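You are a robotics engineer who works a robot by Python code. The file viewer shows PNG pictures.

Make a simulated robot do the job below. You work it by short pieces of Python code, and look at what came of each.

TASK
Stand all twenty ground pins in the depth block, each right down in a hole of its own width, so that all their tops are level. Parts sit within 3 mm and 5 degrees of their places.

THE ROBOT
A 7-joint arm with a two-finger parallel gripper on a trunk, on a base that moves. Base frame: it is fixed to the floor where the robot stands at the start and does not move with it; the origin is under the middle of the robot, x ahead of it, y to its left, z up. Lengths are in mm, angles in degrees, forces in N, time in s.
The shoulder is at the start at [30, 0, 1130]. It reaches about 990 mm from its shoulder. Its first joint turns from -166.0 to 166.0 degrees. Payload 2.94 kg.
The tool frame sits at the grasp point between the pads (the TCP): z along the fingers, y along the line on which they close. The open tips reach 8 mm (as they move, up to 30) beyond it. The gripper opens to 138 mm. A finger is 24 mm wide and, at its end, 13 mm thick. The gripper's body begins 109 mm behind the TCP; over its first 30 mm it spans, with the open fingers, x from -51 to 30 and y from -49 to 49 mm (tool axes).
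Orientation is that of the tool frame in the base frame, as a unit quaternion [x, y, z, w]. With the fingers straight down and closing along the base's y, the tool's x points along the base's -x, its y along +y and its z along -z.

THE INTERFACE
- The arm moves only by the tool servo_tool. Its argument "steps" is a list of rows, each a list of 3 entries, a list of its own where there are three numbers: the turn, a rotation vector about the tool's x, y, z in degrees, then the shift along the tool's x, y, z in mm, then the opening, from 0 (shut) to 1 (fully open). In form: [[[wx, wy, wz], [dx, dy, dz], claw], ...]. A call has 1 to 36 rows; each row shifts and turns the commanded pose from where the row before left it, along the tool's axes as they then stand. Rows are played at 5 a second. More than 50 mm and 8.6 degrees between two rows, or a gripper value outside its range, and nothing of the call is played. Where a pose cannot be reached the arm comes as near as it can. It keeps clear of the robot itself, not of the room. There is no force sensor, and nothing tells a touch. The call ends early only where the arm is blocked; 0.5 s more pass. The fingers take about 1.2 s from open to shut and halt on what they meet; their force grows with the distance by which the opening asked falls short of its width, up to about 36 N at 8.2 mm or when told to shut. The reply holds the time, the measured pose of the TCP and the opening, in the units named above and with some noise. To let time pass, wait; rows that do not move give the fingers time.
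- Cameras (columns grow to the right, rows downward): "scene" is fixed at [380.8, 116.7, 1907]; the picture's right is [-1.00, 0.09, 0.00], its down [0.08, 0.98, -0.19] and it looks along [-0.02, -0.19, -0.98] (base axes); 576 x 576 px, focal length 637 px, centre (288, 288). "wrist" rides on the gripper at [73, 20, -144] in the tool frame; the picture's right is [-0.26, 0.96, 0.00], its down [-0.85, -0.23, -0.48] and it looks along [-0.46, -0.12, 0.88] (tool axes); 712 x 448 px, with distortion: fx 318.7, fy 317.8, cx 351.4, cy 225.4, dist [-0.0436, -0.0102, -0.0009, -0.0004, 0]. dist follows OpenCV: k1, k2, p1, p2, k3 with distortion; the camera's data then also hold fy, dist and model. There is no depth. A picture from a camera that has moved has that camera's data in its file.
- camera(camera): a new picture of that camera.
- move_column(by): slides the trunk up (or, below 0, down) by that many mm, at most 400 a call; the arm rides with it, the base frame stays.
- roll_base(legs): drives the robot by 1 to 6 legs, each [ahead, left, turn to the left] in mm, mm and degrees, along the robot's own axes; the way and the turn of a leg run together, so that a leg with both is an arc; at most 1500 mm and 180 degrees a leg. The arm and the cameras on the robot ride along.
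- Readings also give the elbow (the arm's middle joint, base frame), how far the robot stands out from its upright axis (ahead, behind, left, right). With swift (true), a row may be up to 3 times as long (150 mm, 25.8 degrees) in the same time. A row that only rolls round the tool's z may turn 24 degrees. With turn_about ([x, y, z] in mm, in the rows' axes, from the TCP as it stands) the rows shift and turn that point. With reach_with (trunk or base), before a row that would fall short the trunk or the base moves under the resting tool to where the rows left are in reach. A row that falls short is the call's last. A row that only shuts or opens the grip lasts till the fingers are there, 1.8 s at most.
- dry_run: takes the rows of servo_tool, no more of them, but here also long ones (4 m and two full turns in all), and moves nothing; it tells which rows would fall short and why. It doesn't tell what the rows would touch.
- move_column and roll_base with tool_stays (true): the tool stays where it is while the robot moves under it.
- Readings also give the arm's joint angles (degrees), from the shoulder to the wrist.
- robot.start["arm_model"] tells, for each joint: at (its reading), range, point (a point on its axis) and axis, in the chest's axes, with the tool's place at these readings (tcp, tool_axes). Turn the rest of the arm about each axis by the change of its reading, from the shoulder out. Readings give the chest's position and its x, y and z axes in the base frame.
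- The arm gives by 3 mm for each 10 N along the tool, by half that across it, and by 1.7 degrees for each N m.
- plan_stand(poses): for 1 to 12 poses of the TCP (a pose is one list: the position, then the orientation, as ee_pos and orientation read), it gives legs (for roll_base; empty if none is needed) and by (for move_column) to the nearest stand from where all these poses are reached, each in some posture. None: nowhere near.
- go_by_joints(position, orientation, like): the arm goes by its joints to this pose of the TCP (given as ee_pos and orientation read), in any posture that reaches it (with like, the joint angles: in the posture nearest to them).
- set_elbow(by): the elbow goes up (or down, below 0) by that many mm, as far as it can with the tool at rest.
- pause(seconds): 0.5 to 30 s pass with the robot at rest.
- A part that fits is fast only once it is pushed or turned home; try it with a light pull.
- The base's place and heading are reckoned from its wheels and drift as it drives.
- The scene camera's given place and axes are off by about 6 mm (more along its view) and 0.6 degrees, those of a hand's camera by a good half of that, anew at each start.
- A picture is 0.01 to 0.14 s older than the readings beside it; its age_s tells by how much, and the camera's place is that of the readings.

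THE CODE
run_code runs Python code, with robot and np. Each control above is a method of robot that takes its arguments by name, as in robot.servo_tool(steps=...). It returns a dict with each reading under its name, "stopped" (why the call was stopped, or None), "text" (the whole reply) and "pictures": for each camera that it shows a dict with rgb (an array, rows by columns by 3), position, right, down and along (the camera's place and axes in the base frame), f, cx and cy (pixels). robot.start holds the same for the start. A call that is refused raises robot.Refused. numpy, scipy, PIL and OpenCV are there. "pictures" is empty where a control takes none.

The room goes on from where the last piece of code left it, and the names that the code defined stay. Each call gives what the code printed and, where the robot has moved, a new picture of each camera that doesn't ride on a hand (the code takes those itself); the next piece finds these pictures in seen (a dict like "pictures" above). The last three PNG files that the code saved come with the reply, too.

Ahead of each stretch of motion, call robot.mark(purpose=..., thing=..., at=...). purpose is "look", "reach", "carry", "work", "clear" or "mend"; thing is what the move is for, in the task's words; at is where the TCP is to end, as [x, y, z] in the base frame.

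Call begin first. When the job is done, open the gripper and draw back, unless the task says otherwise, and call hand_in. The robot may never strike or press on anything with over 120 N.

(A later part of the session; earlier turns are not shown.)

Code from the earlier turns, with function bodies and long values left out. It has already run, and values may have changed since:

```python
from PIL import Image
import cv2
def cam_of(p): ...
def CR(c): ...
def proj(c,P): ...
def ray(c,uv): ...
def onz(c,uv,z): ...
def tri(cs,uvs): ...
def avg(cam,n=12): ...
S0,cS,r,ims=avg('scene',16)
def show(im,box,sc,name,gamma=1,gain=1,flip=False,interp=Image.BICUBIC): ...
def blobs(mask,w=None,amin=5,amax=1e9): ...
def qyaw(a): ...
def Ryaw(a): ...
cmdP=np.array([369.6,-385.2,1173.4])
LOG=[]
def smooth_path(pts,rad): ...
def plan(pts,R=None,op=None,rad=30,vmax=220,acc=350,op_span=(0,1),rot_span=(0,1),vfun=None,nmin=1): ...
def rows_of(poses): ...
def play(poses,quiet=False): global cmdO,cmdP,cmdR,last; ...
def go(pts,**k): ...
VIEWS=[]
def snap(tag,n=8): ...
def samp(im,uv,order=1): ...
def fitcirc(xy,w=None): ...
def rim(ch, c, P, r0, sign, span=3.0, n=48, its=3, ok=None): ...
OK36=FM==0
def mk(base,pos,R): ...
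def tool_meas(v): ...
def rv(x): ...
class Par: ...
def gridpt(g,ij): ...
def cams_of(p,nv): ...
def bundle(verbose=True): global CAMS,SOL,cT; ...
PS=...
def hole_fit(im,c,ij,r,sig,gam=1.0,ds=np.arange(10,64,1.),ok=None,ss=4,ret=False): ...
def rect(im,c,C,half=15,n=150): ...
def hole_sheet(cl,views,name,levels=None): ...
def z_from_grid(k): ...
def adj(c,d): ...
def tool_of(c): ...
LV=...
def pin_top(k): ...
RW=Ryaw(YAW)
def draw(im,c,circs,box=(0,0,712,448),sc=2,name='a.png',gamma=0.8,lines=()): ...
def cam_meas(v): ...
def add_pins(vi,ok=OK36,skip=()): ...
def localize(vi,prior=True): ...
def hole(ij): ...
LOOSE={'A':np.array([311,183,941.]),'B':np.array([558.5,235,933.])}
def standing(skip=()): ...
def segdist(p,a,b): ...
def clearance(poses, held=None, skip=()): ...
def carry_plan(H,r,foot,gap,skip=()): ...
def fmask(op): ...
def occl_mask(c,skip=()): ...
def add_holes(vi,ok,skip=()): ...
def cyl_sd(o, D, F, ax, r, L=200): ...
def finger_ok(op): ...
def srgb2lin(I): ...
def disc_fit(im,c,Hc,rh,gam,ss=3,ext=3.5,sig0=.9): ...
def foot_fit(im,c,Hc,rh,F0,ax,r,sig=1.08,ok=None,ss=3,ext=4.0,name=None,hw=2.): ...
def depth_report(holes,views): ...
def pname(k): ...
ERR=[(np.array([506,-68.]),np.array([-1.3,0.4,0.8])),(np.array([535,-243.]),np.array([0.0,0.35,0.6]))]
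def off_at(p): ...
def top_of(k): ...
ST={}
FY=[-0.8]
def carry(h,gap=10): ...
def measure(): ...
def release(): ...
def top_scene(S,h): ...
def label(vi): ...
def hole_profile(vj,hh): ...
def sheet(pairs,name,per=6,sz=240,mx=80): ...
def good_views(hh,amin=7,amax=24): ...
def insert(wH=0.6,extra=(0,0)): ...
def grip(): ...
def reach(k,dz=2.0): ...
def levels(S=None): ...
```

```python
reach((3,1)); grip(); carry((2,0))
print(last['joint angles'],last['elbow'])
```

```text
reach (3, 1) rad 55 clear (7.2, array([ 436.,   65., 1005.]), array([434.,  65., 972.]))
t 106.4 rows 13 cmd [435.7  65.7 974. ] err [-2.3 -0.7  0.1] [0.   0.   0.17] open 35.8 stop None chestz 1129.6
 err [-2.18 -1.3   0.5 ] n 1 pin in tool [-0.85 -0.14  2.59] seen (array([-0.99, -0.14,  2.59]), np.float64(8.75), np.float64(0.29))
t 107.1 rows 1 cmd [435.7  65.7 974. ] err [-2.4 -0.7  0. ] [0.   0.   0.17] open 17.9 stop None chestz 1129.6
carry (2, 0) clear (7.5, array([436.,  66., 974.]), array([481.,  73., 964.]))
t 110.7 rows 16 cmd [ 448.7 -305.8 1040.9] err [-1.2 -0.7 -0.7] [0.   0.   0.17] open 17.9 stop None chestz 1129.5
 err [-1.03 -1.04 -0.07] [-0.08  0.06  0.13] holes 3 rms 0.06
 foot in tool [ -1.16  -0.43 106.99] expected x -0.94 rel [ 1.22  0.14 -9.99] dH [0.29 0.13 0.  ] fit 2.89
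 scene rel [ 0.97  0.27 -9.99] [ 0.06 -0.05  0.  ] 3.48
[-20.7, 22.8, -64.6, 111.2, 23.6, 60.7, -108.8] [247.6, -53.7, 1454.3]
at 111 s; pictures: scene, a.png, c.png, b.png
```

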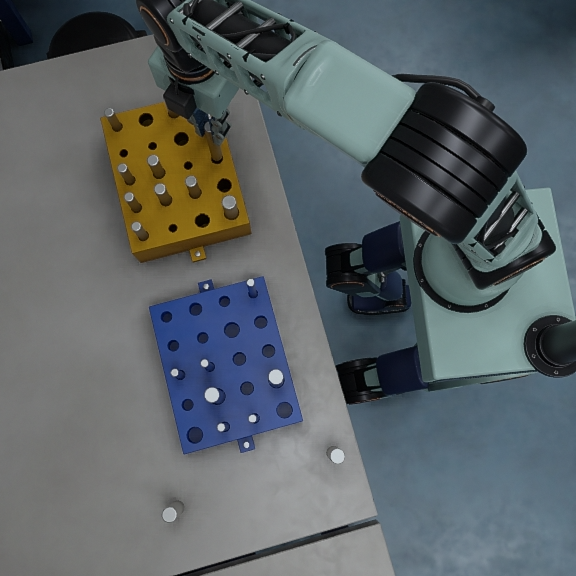

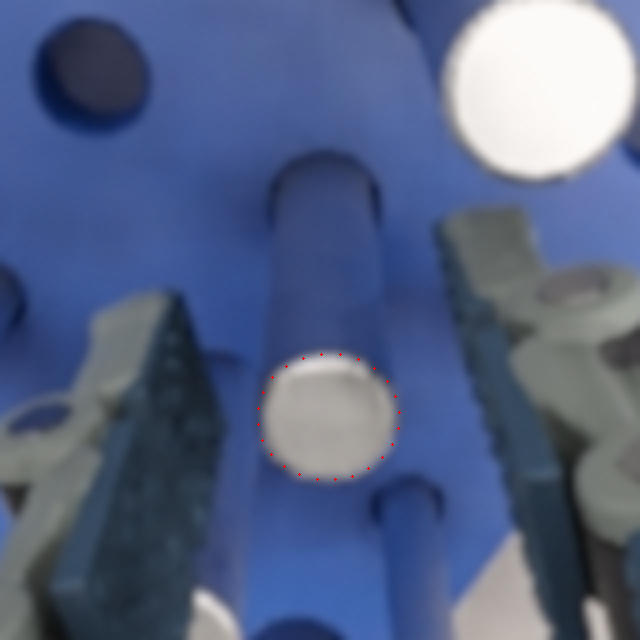

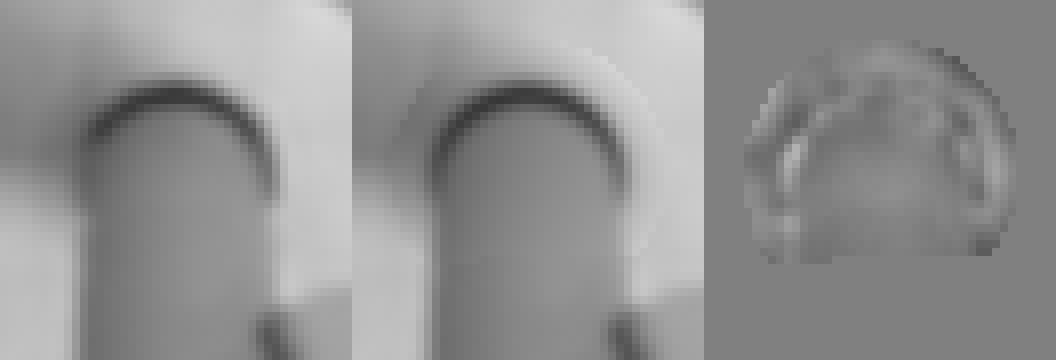

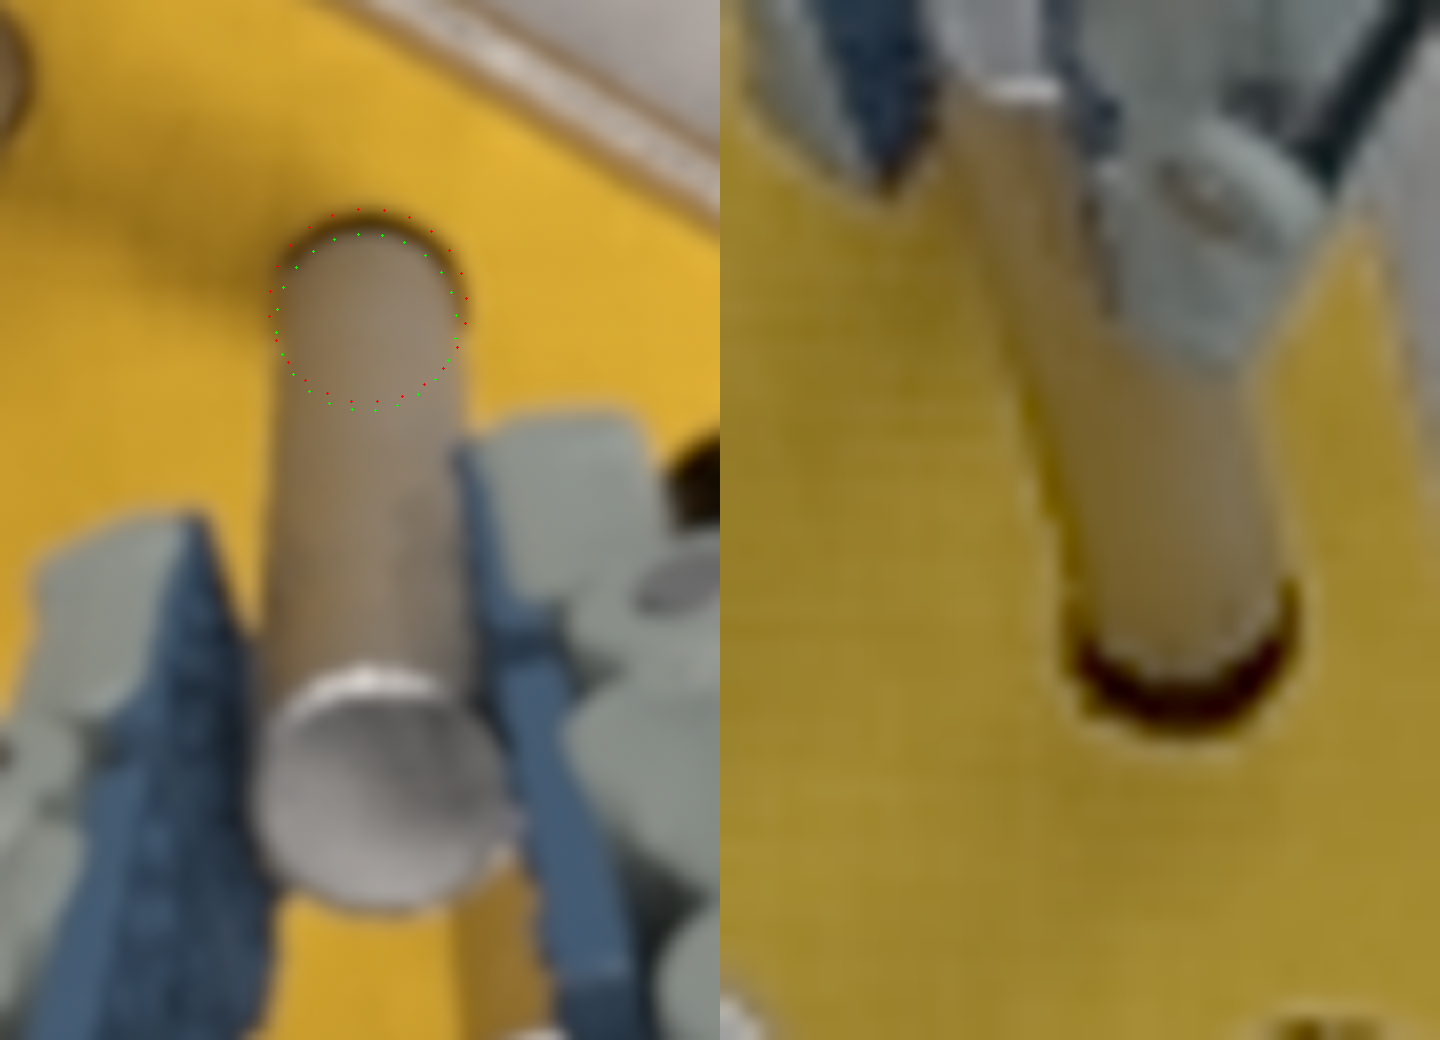

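```python
insert(0.6); release()
ERR[:]=ERR[-7:]; OFF=np.array([-1.4,-0.9,0.0])
reach((3,2)); grip(); carry((3,0))
print(last['joint angles'],last['elbow'])
```

```text
insert corr [0.7  0.85 0.  ] tilt [-0.21  0.11  0.  ] [ 1.5  5.  11.  23.  35.  47.1 59.1 62.1]
t 112.8 rows 8 cmd [ 449.5 -305.   978.9] err [-1.8 -0.4 -1.2] [-0.26 -0.    0.17] open 17.9 stop None chestz 1130.3
 err [-0.74 -0.8  -0.26] hole in tool [-5.600e-01  4.000e-02  5.471e+01] top moved px 0.03
t 113.3 rows 1 cmd [ 449.5 -305.   978.9] err [-1.7 -0.3 -1.2] [-0.26 -0.    0.17] open 35.8 stop None chestz 1130.4
 released; top offset at z975 (tool x,y) (array([ 0.09, -0.06]), np.float64(8.58), np.float64(0.29))
reach (3, 2) rad 55 clear (5.9, array([483.,  74., 994.]), array([481.,  73., 964.]))
t 116.8 rows 15 cmd [483.5  74.2 965.6] err [-1.5 -1.1 -1.2] [-0.15  0.05  0.17] open 35.8 stop None chestz 1130.0
 err [-2.13 -1.56 -0.6 ] n 1 pin in tool [-0.33  0.22  1.12] seen (array([-0.34,  0.13,  1.12]), np.float64(10.76), np.float64(0.32))
t 117.5 rows 1 cmd [483.5  74.2 965.6] err [-1.4 -0.9 -1.2] [-0.15  0.05  0.17] open 22.1 stop None chestz 1130.0
carry (3, 0) clear (7.6, array([ 444., -235., 1080.]), array([ 433., -211.,  976.]))
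t 121.2 rows 16 cmd [ 441.1 -257.6 1031.6] err [-0.7 -0.8 -1.1] [0.1  0.05 0.07] open 22.1 stop None chestz 1128.3
 err [-0.57 -0.65  0.12] [ 0.06 -0.05  0.1 ] holes 4 rms 0.08
 foot in tool [-0.71 -0.13 97.52] expected x -0.63 rel [ -0.38   0.3  -10.28] dH [0.17 0.14 0.  ] fit 3.57
 scene rel [ -0.71   0.18 -10.28] [0.17 0.22 0.  ] 3.91
[-32.3, 19.0, -68.8, 117.6, 21.2, 57.2, -102.0] [216.9, -36.6, 1463.4]
at 121 s; pictures: scene, a.png, c.png, b.png
```

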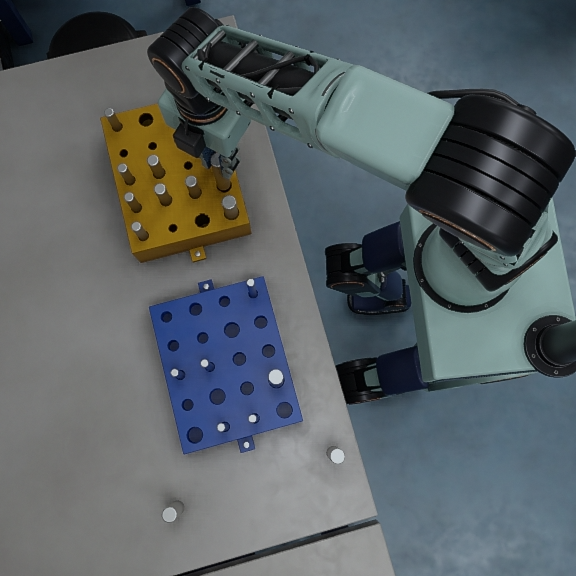

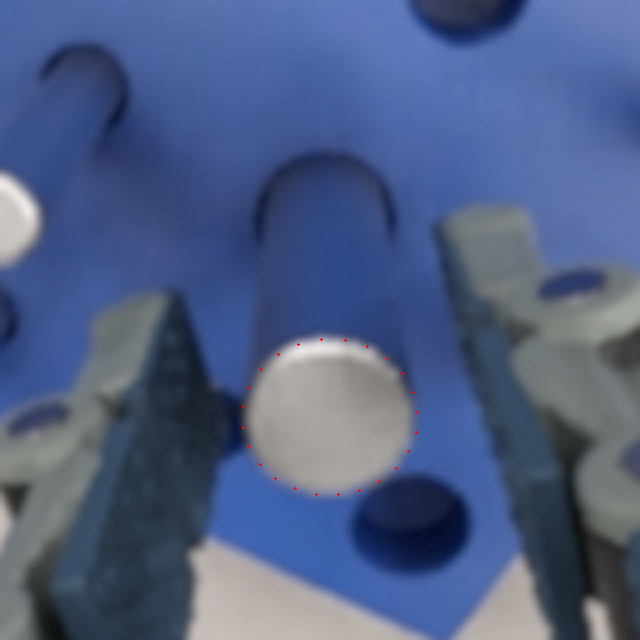

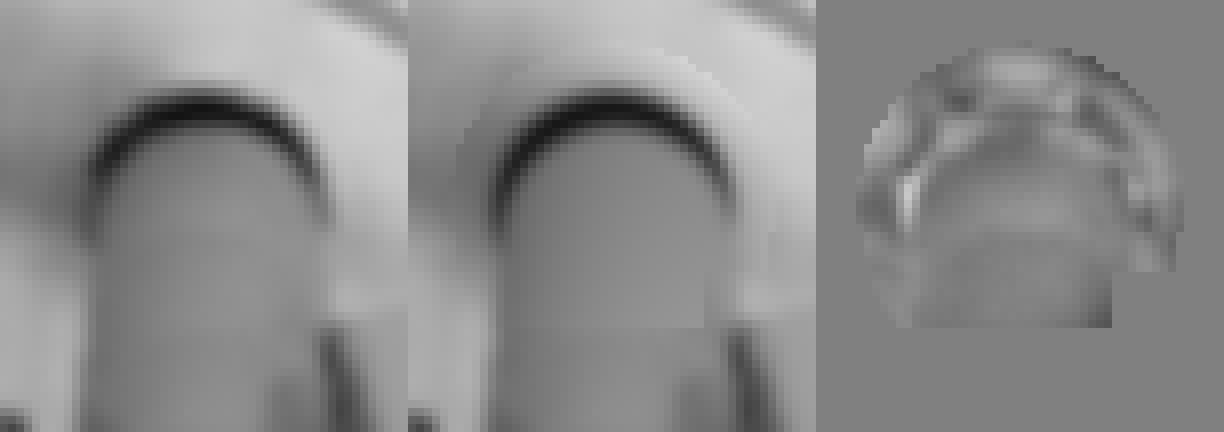

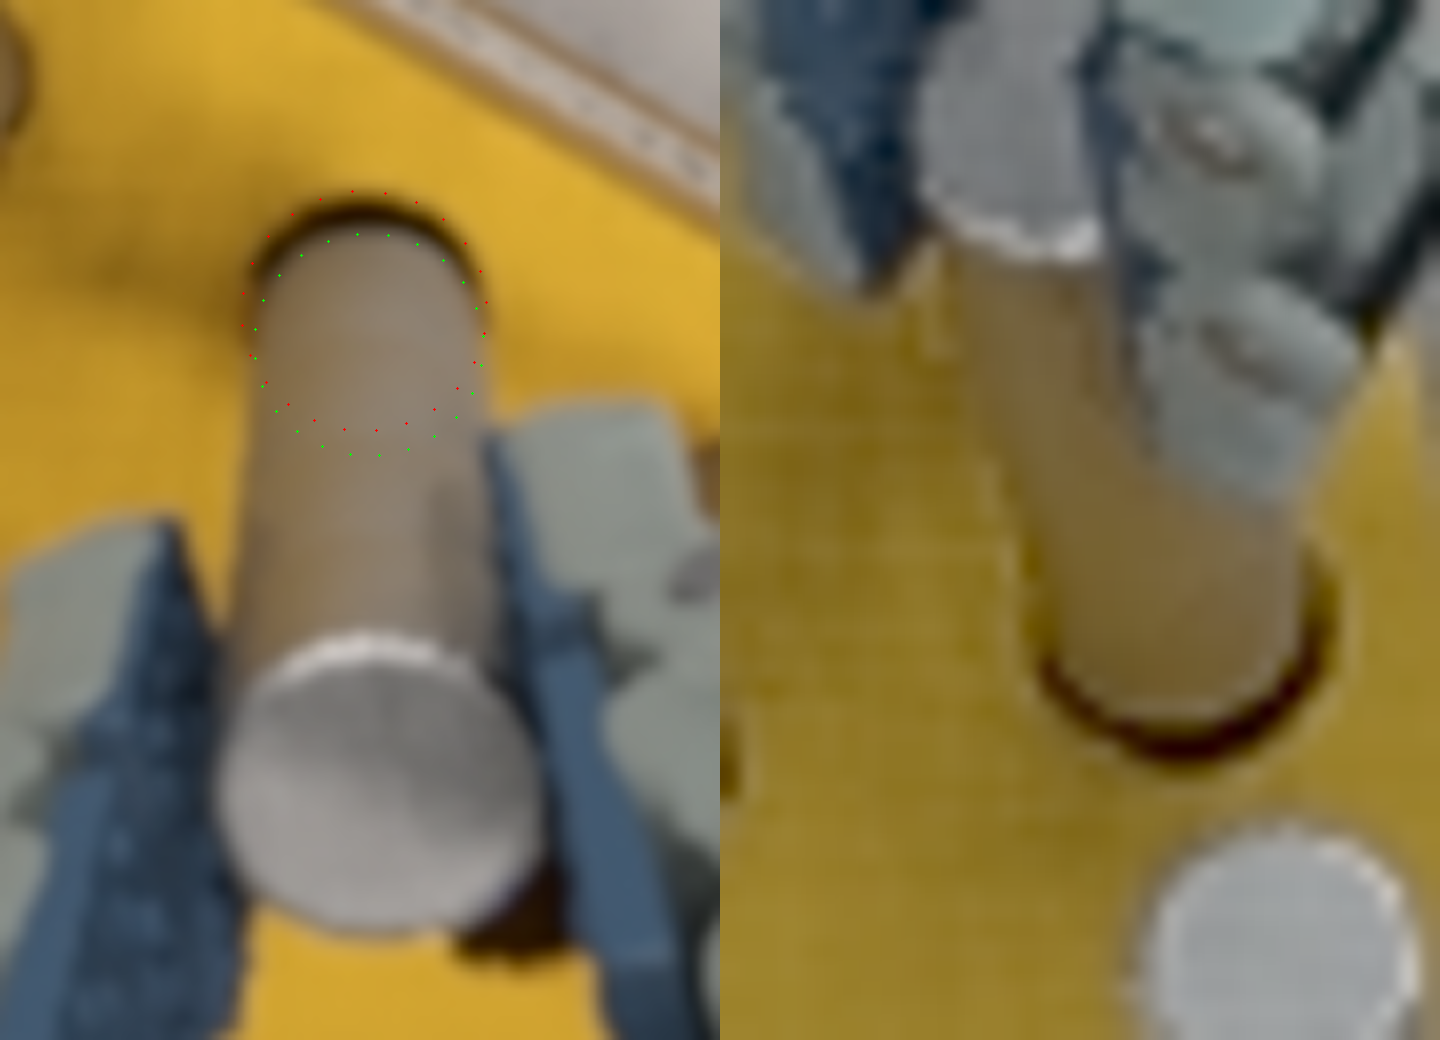

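```python
insert(0.7,extra=(0.1,0)); release()
reach((3,0)); grip(); carry((4,1))
print(last['joint angles'],last['elbow'])
```

```text
insert corr [-0.08 -0.6   0.  ] tilt [-0.24 -0.2   0.  ] [ 1.5  5.  11.3 24.6 38.  51.4 54.4]
t 123.1 rows 7 cmd [ 441.1 -258.1  977.2] err [ 0.6 -0.3  0.8] [ 0.15 -0.05  0.07] open 22.1 stop None chestz 1130.8
 err [-0.78 -0.65  1.01] hole in tool [-0.62 -0.19 54.32] top moved px 0.21
t 123.7 rows 1 cmd [ 441.1 -258.1  977.2] err [-0.5  0.4 -0.8] [ 0.15 -0.05  0.07] open 36.1 stop None chestz 1130.7
 released; top offset at z975 (tool x,y) (array([-0.39,  0.02]), np.float64(10.74), np.float64(0.34))
reach (3, 0) rad 55 clear (5.8, array([ 441., -255., 1010.]), array([ 441., -258.,  976.]))
t 127.3 rows 13 cmd [388.7  58.1 973.8] err [-1.4  0.9 -1.3] [ 0.15 -0.05  0.07] open 36.1 stop None chestz 1130.3
 err [-2.25 -0.05 -0.91] n 1 pin in tool [ 0.61 -1.08  1.01] seen (array([ 0.94, -1.19,  1.01]), np.float64(10.51), np.float64(0.35))
t 128.0 rows 2 cmd [389.6  57.4 973.8] err [-3.   0.9 -0.5] [ 0.15 -0.05  0.02] open 22.2 stop None chestz 1130.3
carry (4, 1) clear (18.1, array([ 437.,  -76., 1093.]), array([411., -85., 972.]))
t 131.3 rows 14 cmd [ 481.2 -201.  1039.4] err [-1.8  0.3  0. ] [-0.26 -0.    0.17] open 22.2 stop None chestz 1130.3
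 err [-2.16 -0.58  0.72] [-0.19 -0.04  0.06] holes 4 rms 0.08
 foot in tool [  0.47  -0.78 105.41] expected x 1.05 rel [  0.36   0.66 -10.82] dH [0.13 0.05 0.  ] fit 3.24
 scene rel [  0.55   0.93 -10.82] [ 0.28 -0.03  0.  ] 4.35
[-39.6, 20.4, -67.3, 114.4, 21.9, 59.2, -92.5] [218.7, -14.5, 1463.3]
at 131 s; pictures: scene, a.png, c.png, b.png
```

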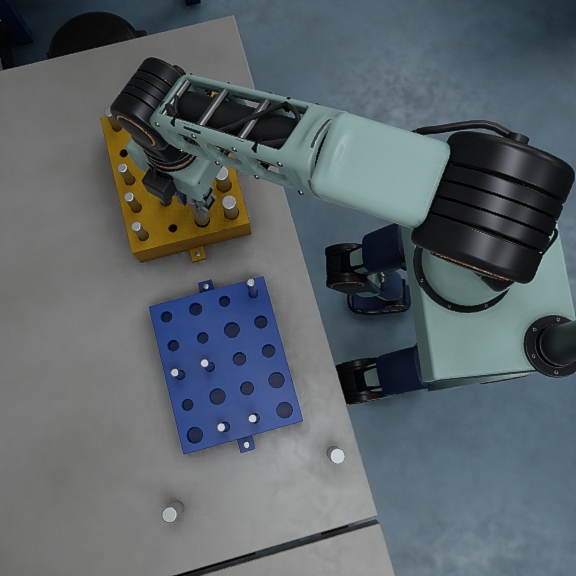

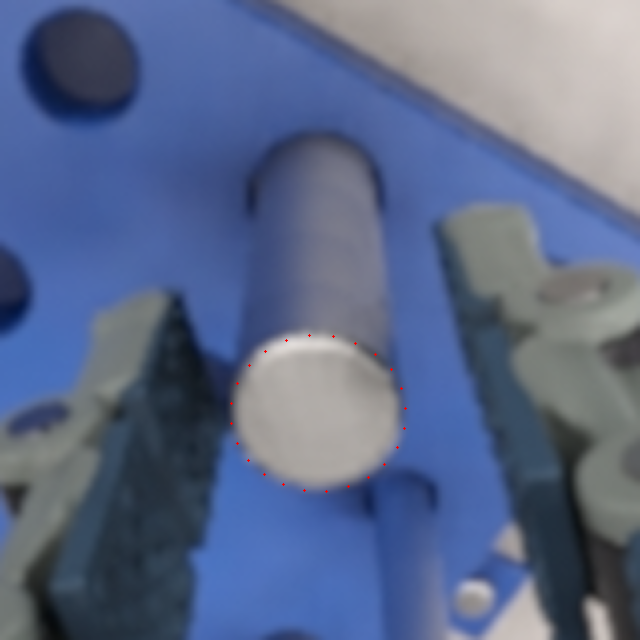

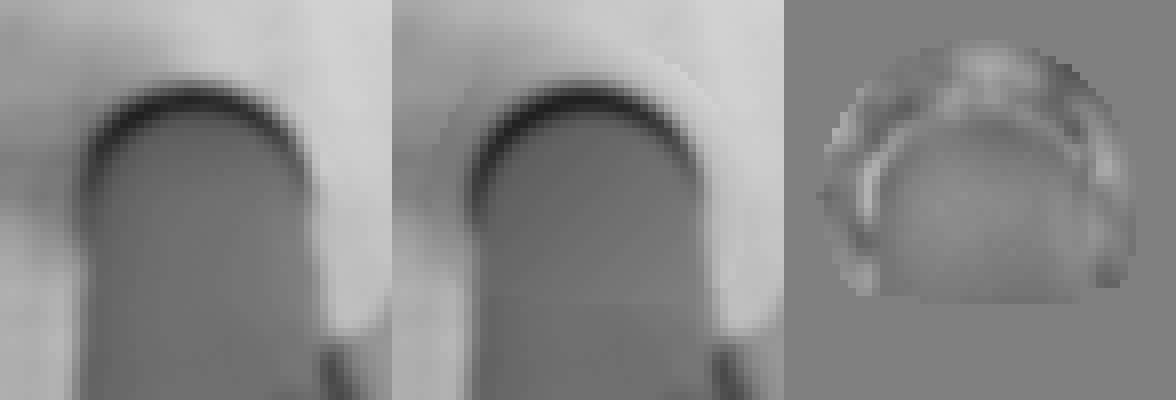

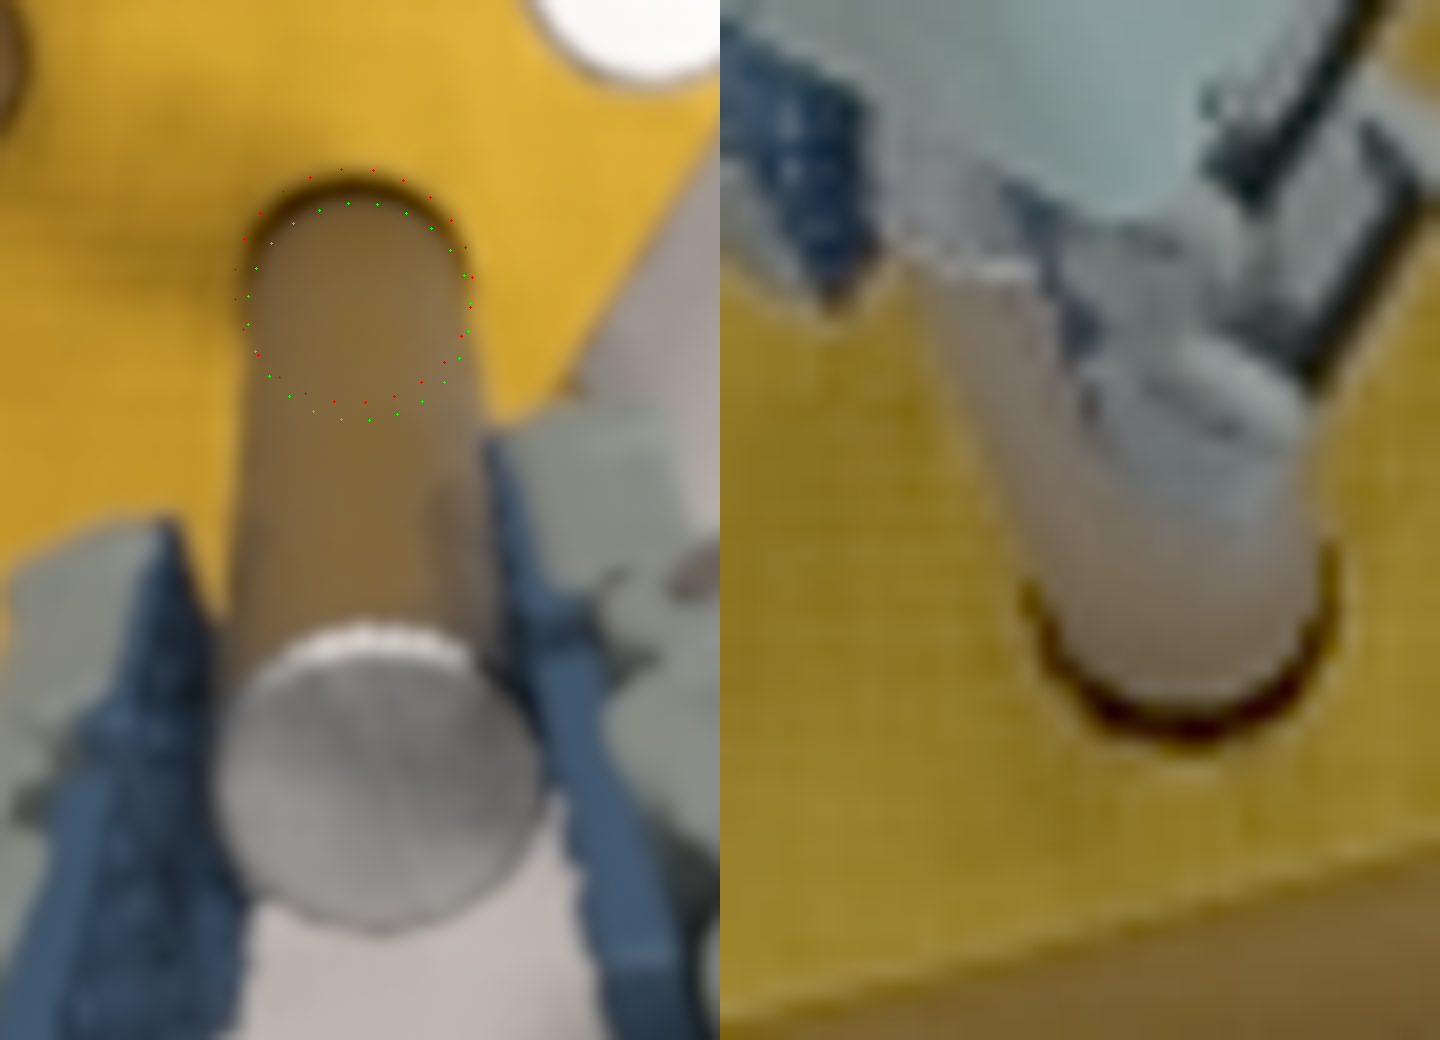

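```python
insert(0.8,extra=(0,-0.1)); release()
for q,uv,z in (('A',(337.1,455.6),941),('B',(169.0,514.2),933)):
    o=rim(S0.min(2),CAMS[-1],onz(CAMS[-1],np.array(uv),z),10.5,-1,span=3); print(q,o); PS[q]=proj(CAMS[-1],o[0]); LOOSE[q]=o[0]
tiles=[]
for q in 'AB':
    for vj,v in enumerate(VIEWS):
        if not v['tag'].startswith('pre') or 'cl' not in v: continue
        c=v['cl']; T=LOOSE[q]; d=CR(c)@(T-c['position'])
        if d[2]<=0 or np.hypot(d[0],d[1])/d[2]>1.35: continue
        u=proj(c,T)
        if not(15<u[0]<700 and 15<u[1]<430 and OK36[int(u[1]),int(u[0])]): continue
        x0=int(np.clip(u[0]-75,0,712-110)); y0=int(np.clip(u[1]-75,0,448-110))
        circs=[(onz(CAMS[-1],PS[q],z),11,col) for z,col in ((933,(255,0,0)),(941,(0,0,255)))]+[(np.r_[T[:2],861.5],11,(0,160,0))]
        draw(v['im'],c,circs,box=(x0,y0,x0+110,y0+110),sc=4,name='t.png',gamma=1.3); a=np.array(Image.open('t.png')); cv2.putText(a,q+' v%d'%vj,(3,15),0,.6,(0,0,0),1); tiles.append(a)
print(len(tiles))
while len(tiles)%4: tiles.append(tiles[0]*0)
Image.fromarray(np.vstack([np.hstack(tiles[i:i+4]) for i in range(0,len(tiles),4)])).save('a.png')
```

```text
insert corr [ 0.82 -0.19  0.  ] tilt [-0.48  0.3   0.  ] [ 1.5  5.  11.8 23.8 35.9 47.9 59.9 62.9]
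t 133.2 rows 8 cmd [ 482.2 -201.3  976.5] err [-1.1  0.1  1.2] [-0.31  0.1   0.07] open 22.2 stop None chestz 1130.4
 err [-1.79 -0.48  1.18] hole in tool [ 0.85 -0.27 53.79] top moved px -0.0
t 133.7 rows 1 cmd [ 482.2 -201.3  976.5] err [-2.4  2.3 -1.5] [ 0.15 -0.05  0.17] open 36.3 stop None chestz 1130.3
 released; top offset at z975 (tool x,y) (array([ 0.31, -0.26]), np.float64(10.46), np.float64(0.39))
A (array([308.88829691, 177.82461313, 941.        ]), np.float64(10.127380498193205), np.float64(0.24396663668322183), np.float64(1.0))
B (array([557.88787562, 235.45824789, 933.        ]), np.float64(10.060697937775641), np.float64(0.16576435771707118), np.float64(1.0))
5
at 134 s; pictures: scene, t.png, a.png
```

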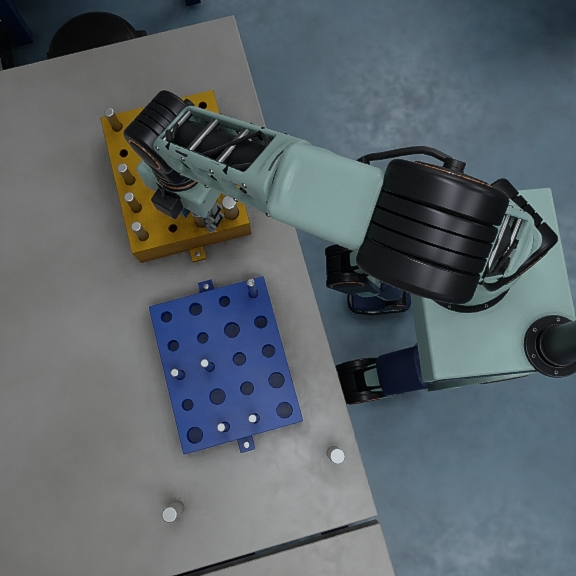

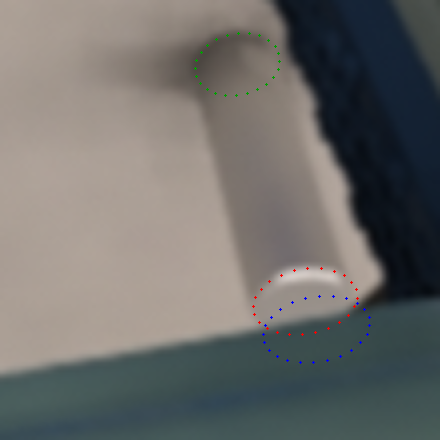

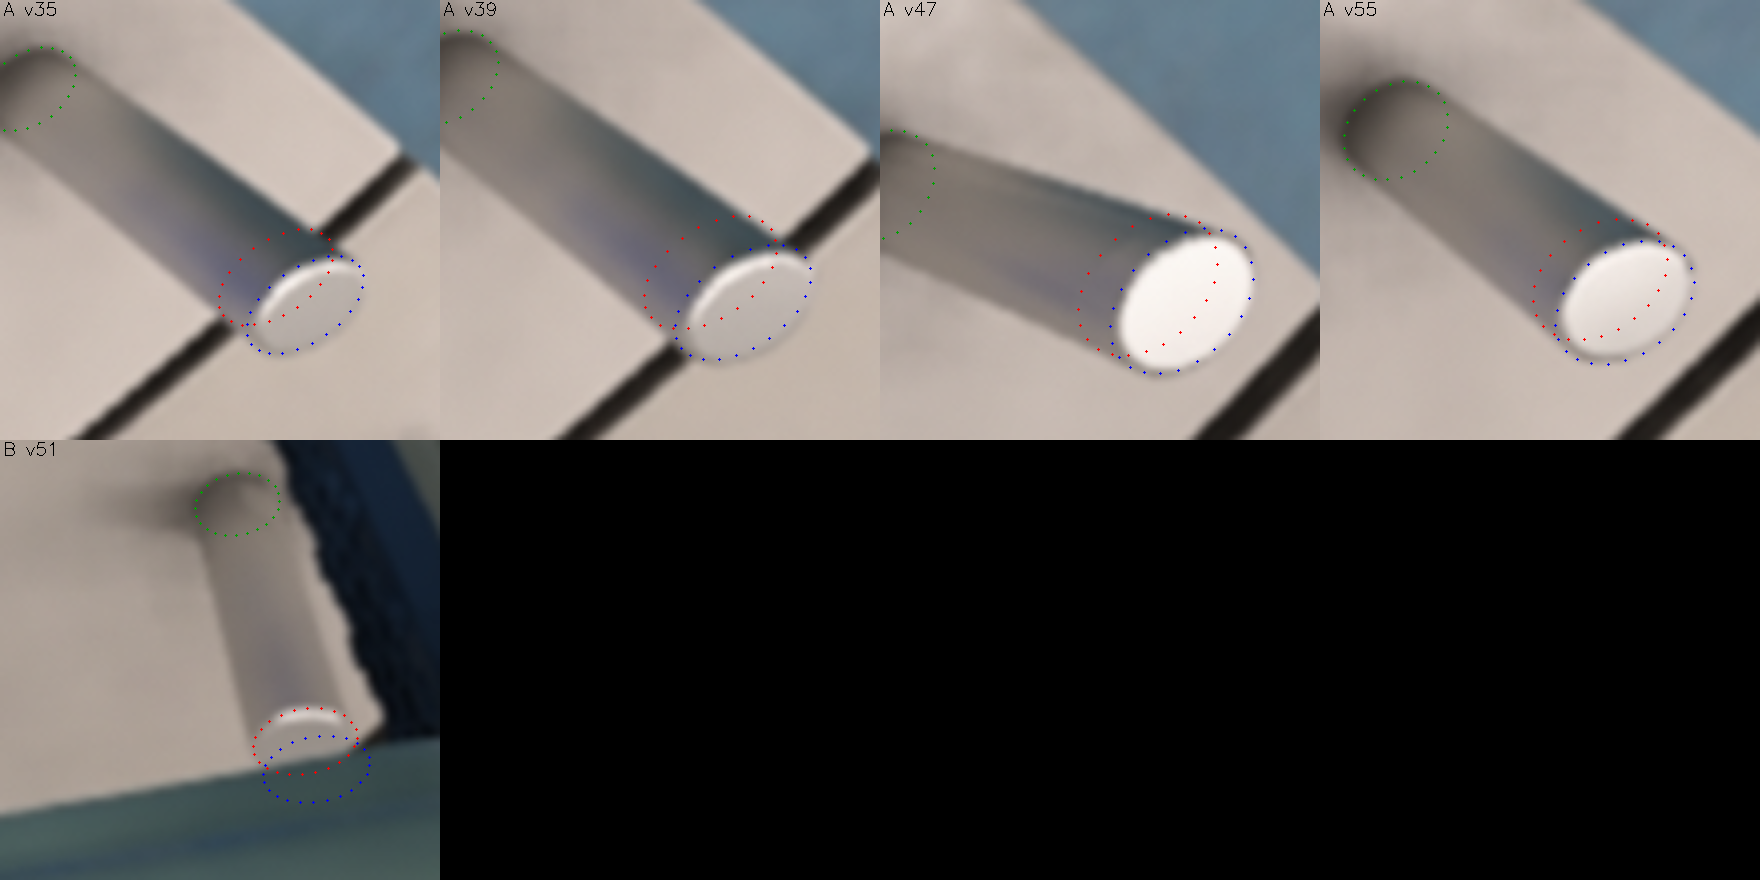

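```python
LOOSE['A']=onz(CAMS[-1],PS['A'],941.6); LOOSE['B']=onz(CAMS[-1],PS['B'],932.7); LV['A']=1; LV['B']=0
_add_pins=add_pins
def add_pins(vi,ok=OK36,skip=()): return _add_pins(vi,ok,skip=list(skip)+['A','B'])
T=LOOSE['A']
ps=plan([np.r_[cmdP[:2],1027],np.r_[T[:2],1027],T+[0,0,2]]); print(robot.dry_run(steps=rows_of(ps))['text'])
reach('A')
print(last['joint angles'],last['elbow'])
v=VIEWS[-1]; draw(v['im'],v['cl'],[(T,11,(255,0,0)),(np.r_[T[:2],861.3],11,(0,160,0))],box=(270,110,430,270),sc=7,name='a.png')
```

```text
would fall short: row 13 (row 13: the arm would meet the robot's body; short by 8.0 mm and 0.0 degrees; another posture of the arm reaches the last pose; with reach_with the robot looks for a place from which the rows are in reach)
reach A rad 55 clear (5.8, array([ 481., -199., 1008.]), array([ 480., -203.,  976.]))
t 139.9 rows 16 cmd [310.7 178.7 943.7] err [-2.2 -2.1 -0.2] [ 0.15 -0.05  0.17] open 36.0 stop None chestz 1131.0
 err [-1.69 -2.35  1.41] n 0 pin in tool [-1.14  0.92  3.55] seen (array([-1.55,  1.78,  3.55]), np.float64(9.71), np.float64(0.19))
[-161.4, -40.4, -97.0, 133.2, -52.1, 54.5, 44.3] [328.2, -125.5, 1400.1]
at 140 s; pictures: scene, a.png
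```

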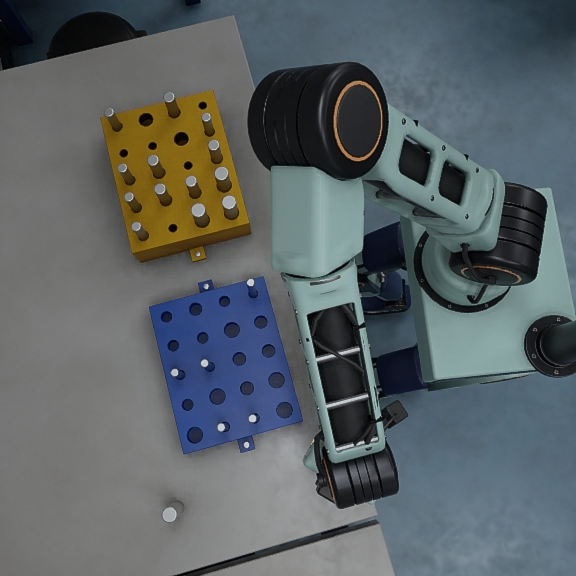

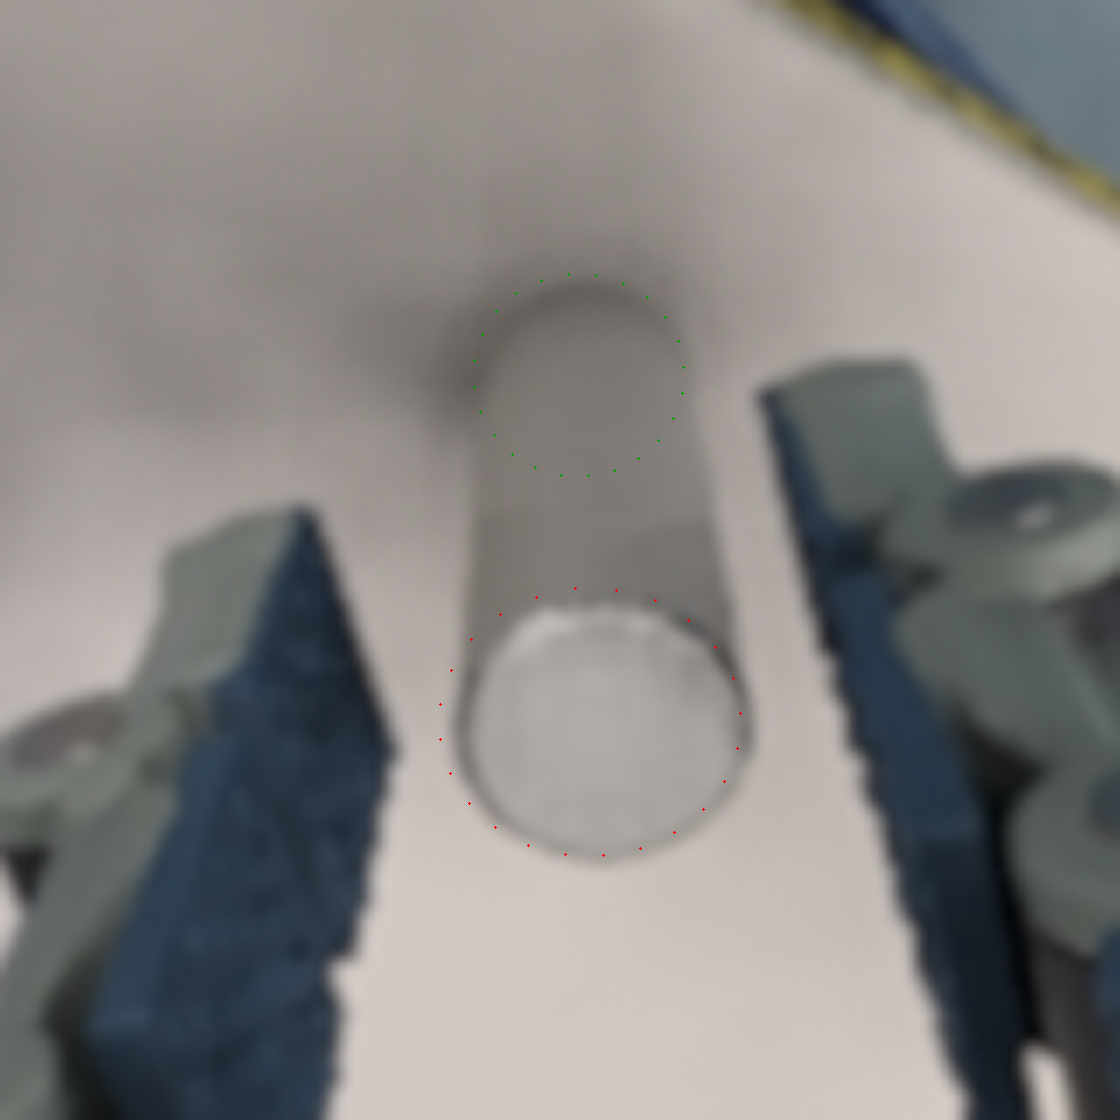

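```python
ST['q']=np.array([-1.8,1.75,3.4]); ST['seen_ok']=False
ERR.pop()
grip()
k='A'; h=(1,1); H=hole(h); print(ST['foot'],ST['fx'])
tgt=H-off_at(H)-RW.apply([ST['fx'],np.mean(FY),0])
ps=carry_plan(tgt,11,ST['foot'],10); print(clearance(ps,(11,ST['foot']+1))); print(np.round([p[0] for p in ps]))
print(robot.dry_run(steps=rows_of(ps))['text']); print(last['text'])
v=snap('gripA',6); draw(v['im'],cam_meas(v),[],box=(270,110,430,270),sc=6,name='a.png')
```

```text
t 140.5 rows 2 cmd [309.3 179.7 943.7] err [-1.4 -2.   1.8] [0.26 0.   0.17] open 21.9 stop None chestz 1131.0
83.94402100872298 -1.5495450745126924
(15.0, array([ 449., -197., 1075.]), array([ 433., -211.,  976.]))
[[ 309.  180.  951.]
 [ 309.  180.  965.]
 [ 309.  180.  990.]
 [ 309.  180. 1027.]
 [ 312.  173. 1055.]
 [ 319.  152. 1071.]
 [ 334.  114. 1075.]
 [ 349.   72. 1075.]
 [ 365.   30. 1075.]
 [ 381.  -12. 1075.]
 [ 396.  -54. 1075.]
 [ 412.  -96. 1075.]
 [ 427. -138. 1075.]
 [ 443. -180. 1075.]
 [ 459. -222. 1075.]
 [ 474. -264. 1075.]
 [ 490. -305. 1074.]
 [ 500. -333. 1063.]
 [ 504. -344. 1043.]
 [ 504. -345. 1026.]
 [ 504. -345. 1018.]]
every row is in reach
time: 140.5
ee_pos: [307.9, 177.7, 945.5]
orientation: [-0.46, 0.888, 0.002, 0.001]
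opening: 21.9
joint angles: [-161.5, -40.3, -96.9, 133.3, -52.0, 54.3, 44.5]
elbow: [328.1, -123.9, 1400.8]
joints allow a turn about the tool's z of: [130.0, -230.0]
trunk travel left (down, up): [-350.0, 104.0]
robot x, y, heading: [65.8, -83.3, -0.1]
stands out: [335.0, 283.0, 308.0, 283.0]
chest position: [64.0, -80.4, 1131.0]
chest axes: [[1.0, 0.0016, 0.0001], [-0.0016, 1.0, 0.0], [-0.0001, 0.0, 1.0]]
at 141 s; pictures: scene, a.png
```

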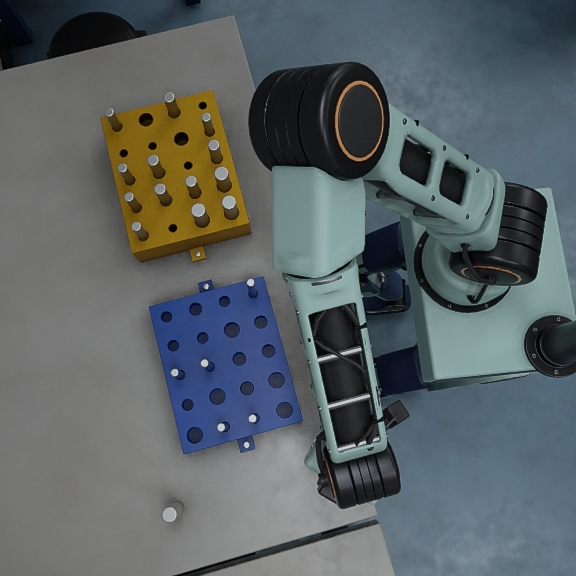

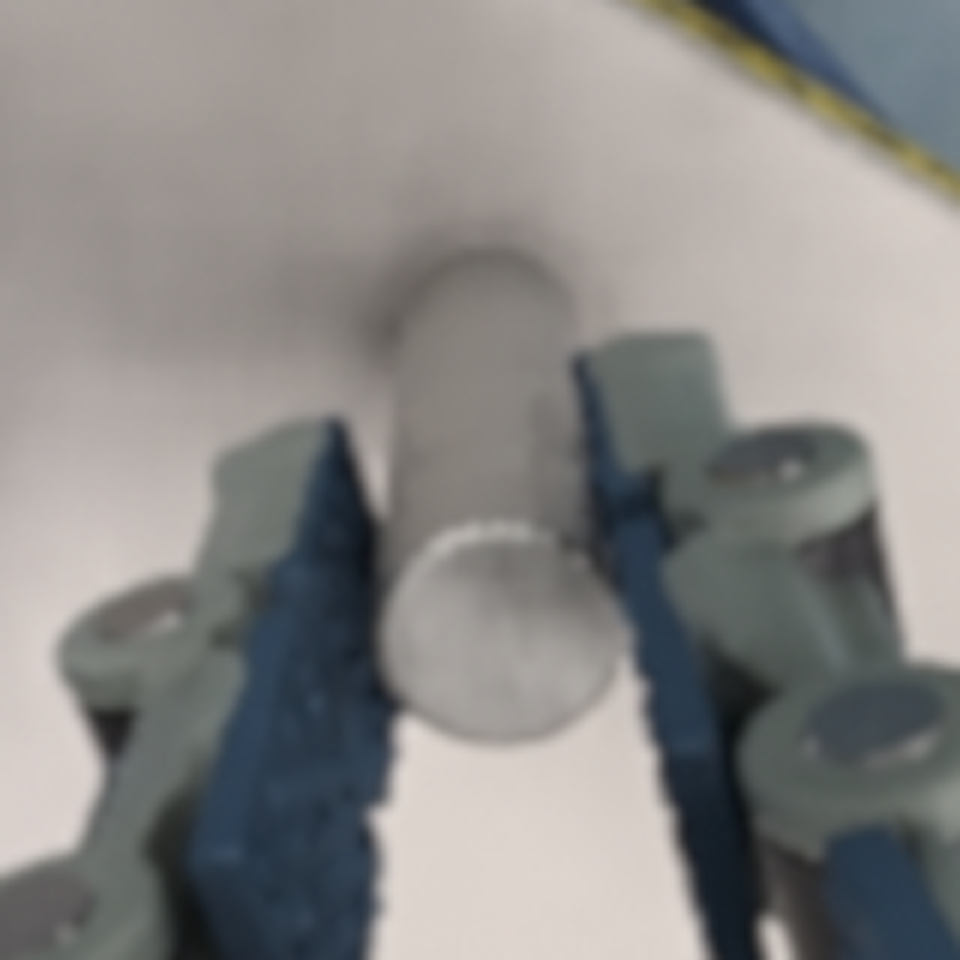

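```python
_play=play
def play(poses,quiet=False):
    if len(poses)>4:
        d=robot.dry_run(steps=rows_of(poses))['text']
        if not d.startswith('every row'): print(d); raise RuntimeError('dry run')
    return _play(poses,quiet)
carry((1,1),gap=11)
print(last['joint angles'],last['elbow'])
```

```text
carry (1, 1) clear (14.9, array([ 473., -261., 1075.]), array([ 488., -250.,  976.]))
t 144.9 rows 20 cmd [ 504.3 -345.1 1019. ] err [-0.7 -2.2  0.4] [-0.26 -0.    0.17] open 21.9 stop None chestz 1128.8
 err [-0.23 -2.44  1.01] [-0.17 -0.03  0.11] holes 2 rms 0.05
 foot in tool [-2.410e+00 -6.000e-02  8.394e+01] expected x -1.55 rel [  0.57  -1.36 -12.18] dH [0.31 0.15 0.  ] fit 2.68
 scene rel [  0.72  -1.73 -12.18] [-0.04  0.06  0.  ] 3.57
[-95.0, -66.7, -85.6, 98.5, -66.4, 90.7, -40.1] [157.4, -406.8, 1274.0]
at 145 s; pictures: scene, c.png, b.png
```

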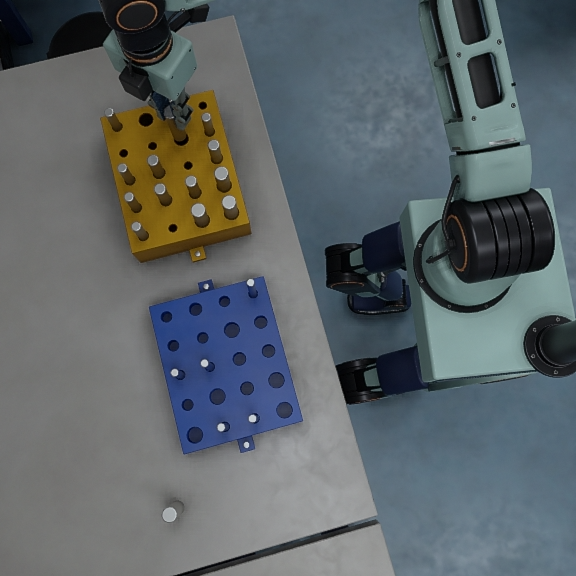

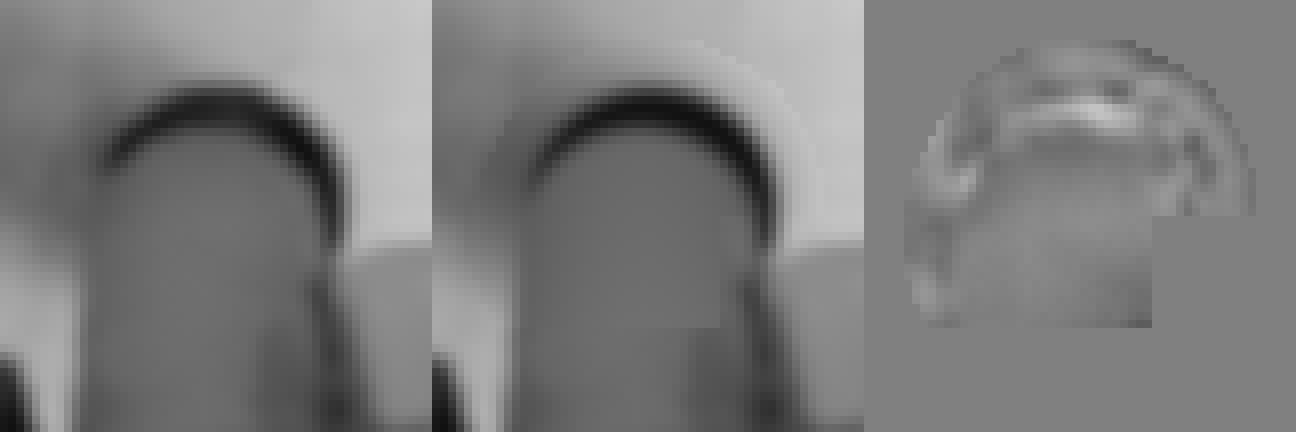

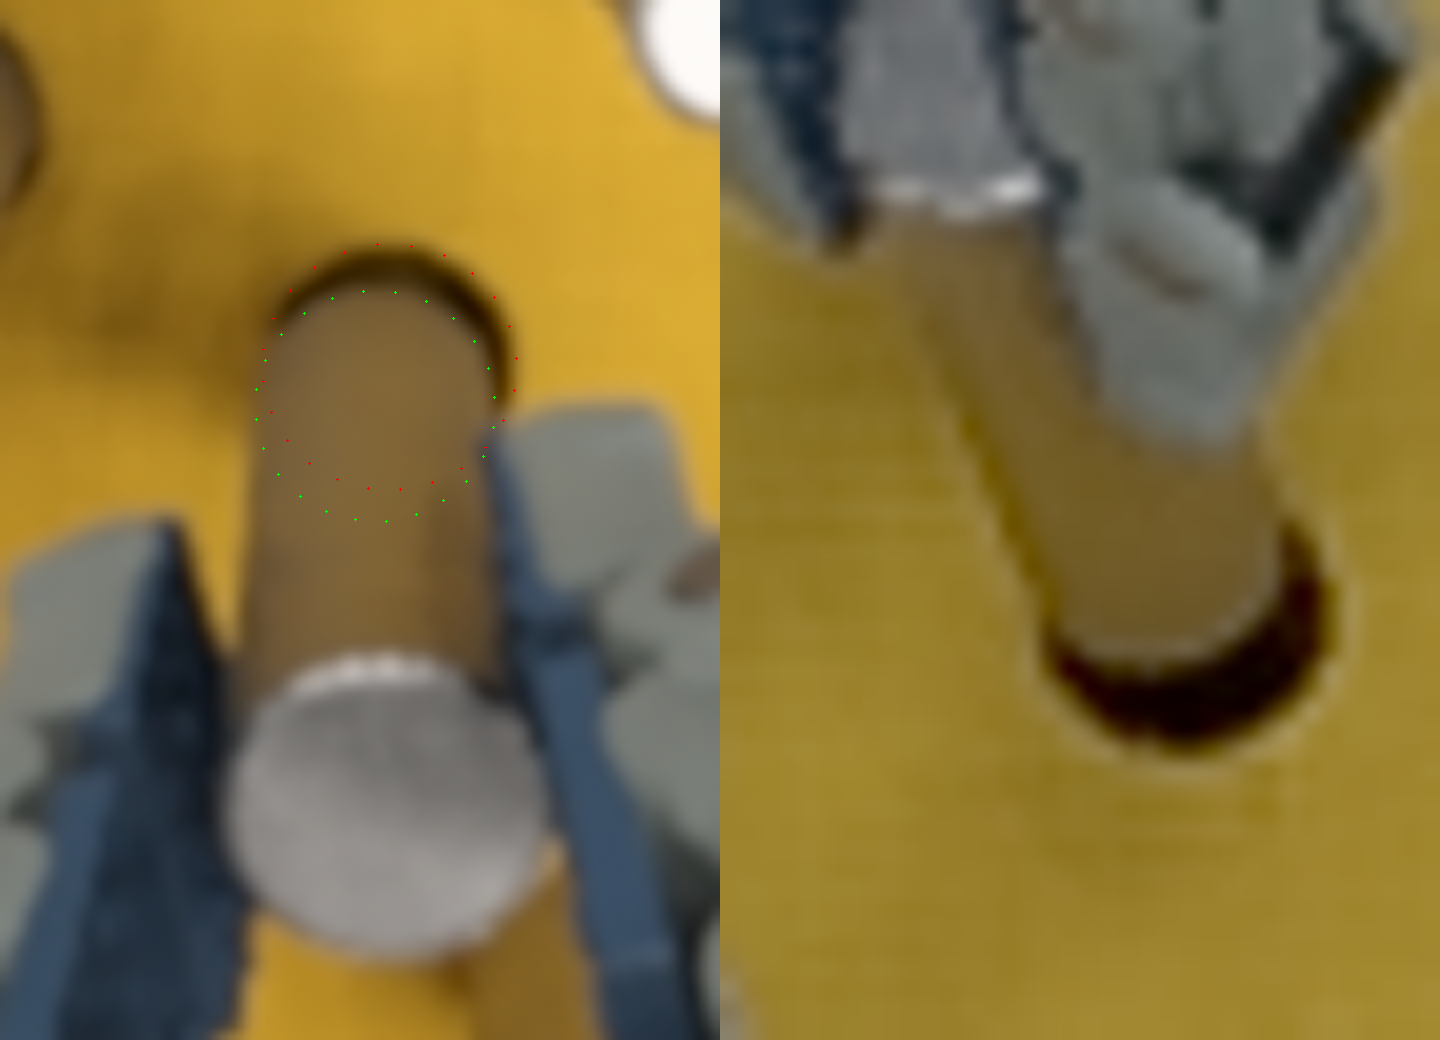

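```python
insert(0.7,extra=(-0.05,0.15)); release()
print(last['joint angles'],last['elbow'])
ERR[:]=ERR[-2:]; OFF=np.array([-1.5,-1.8,0.5])
T=LOOSE['B']
reach('B')
print(last['joint angles'],last['elbow'])
v=VIEWS[-1]; draw(v['im'],v['cl'],[(T,11,(255,0,0)),(np.r_[T[:2],860.5],11,(0,160,0))],box=(270,110,430,270),sc=7,name='a.png')
```

```text
insert corr [-0.97  1.3   0.  ] tilt [-0.32 -0.16  0.  ] [ 1.5  5.  13.2 25.3 37.4 40.4]
t 146.5 rows 6 cmd [ 503.4 -343.7  978.6] err [-1.8 -1.3  1.7] [-0.2  -0.11  0.17] open 21.9 stop None chestz 1130.0
 err [-0.63 -2.68  1.26] hole in tool [-2.28 -0.19 55.97] top moved px -0.11
t 147.0 rows 1 cmd [ 503.4 -343.7  978.6] err [-1.7 -1.4  1.6] [-0.2  -0.11  0.17] open 35.6 stop None chestz 1129.9
 released; top offset at z975 (tool x,y) (array([-0.22, -0.07]), np.float64(10.64), np.float64(0.35))
[-94.8, -68.1, -90.0, 101.6, -68.6, 85.7, -39.1] [158.2, -407.2, 1265.9]
reach B rad 55 clear (5.4, array([ 503., -343., 1004.]), array([ 504., -345.,  976.]))
would fall short: row 15, 16, 17 (row 15: joint 1 at its end (1 is at the shoulder); short by 21.0 mm and 0.0 degrees; another posture of the arm reaches the last pose; with reach_with the robot looks for a place from which the rows are in reach)
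Traceback (most recent call last):
  File "code44", line 6, in <module>
    reach('B')
    ~~~~~^^^^^
  File "code32", line 6, in reach
    _reach(k,dz)
    ~~~~~~^^^^^^
  File "code25", line 23, in reach
    play(ps)
    ~~~~^^^^
  File "code43", line 6, in play
    if not d.startswith('every row'): print(d); raise RuntimeError('dry run')
                                                ^^^^^^^^^^^^^^^^^^^^^^^^^^^^^
RuntimeError: dry run
at 147 s; pictures: scene
```

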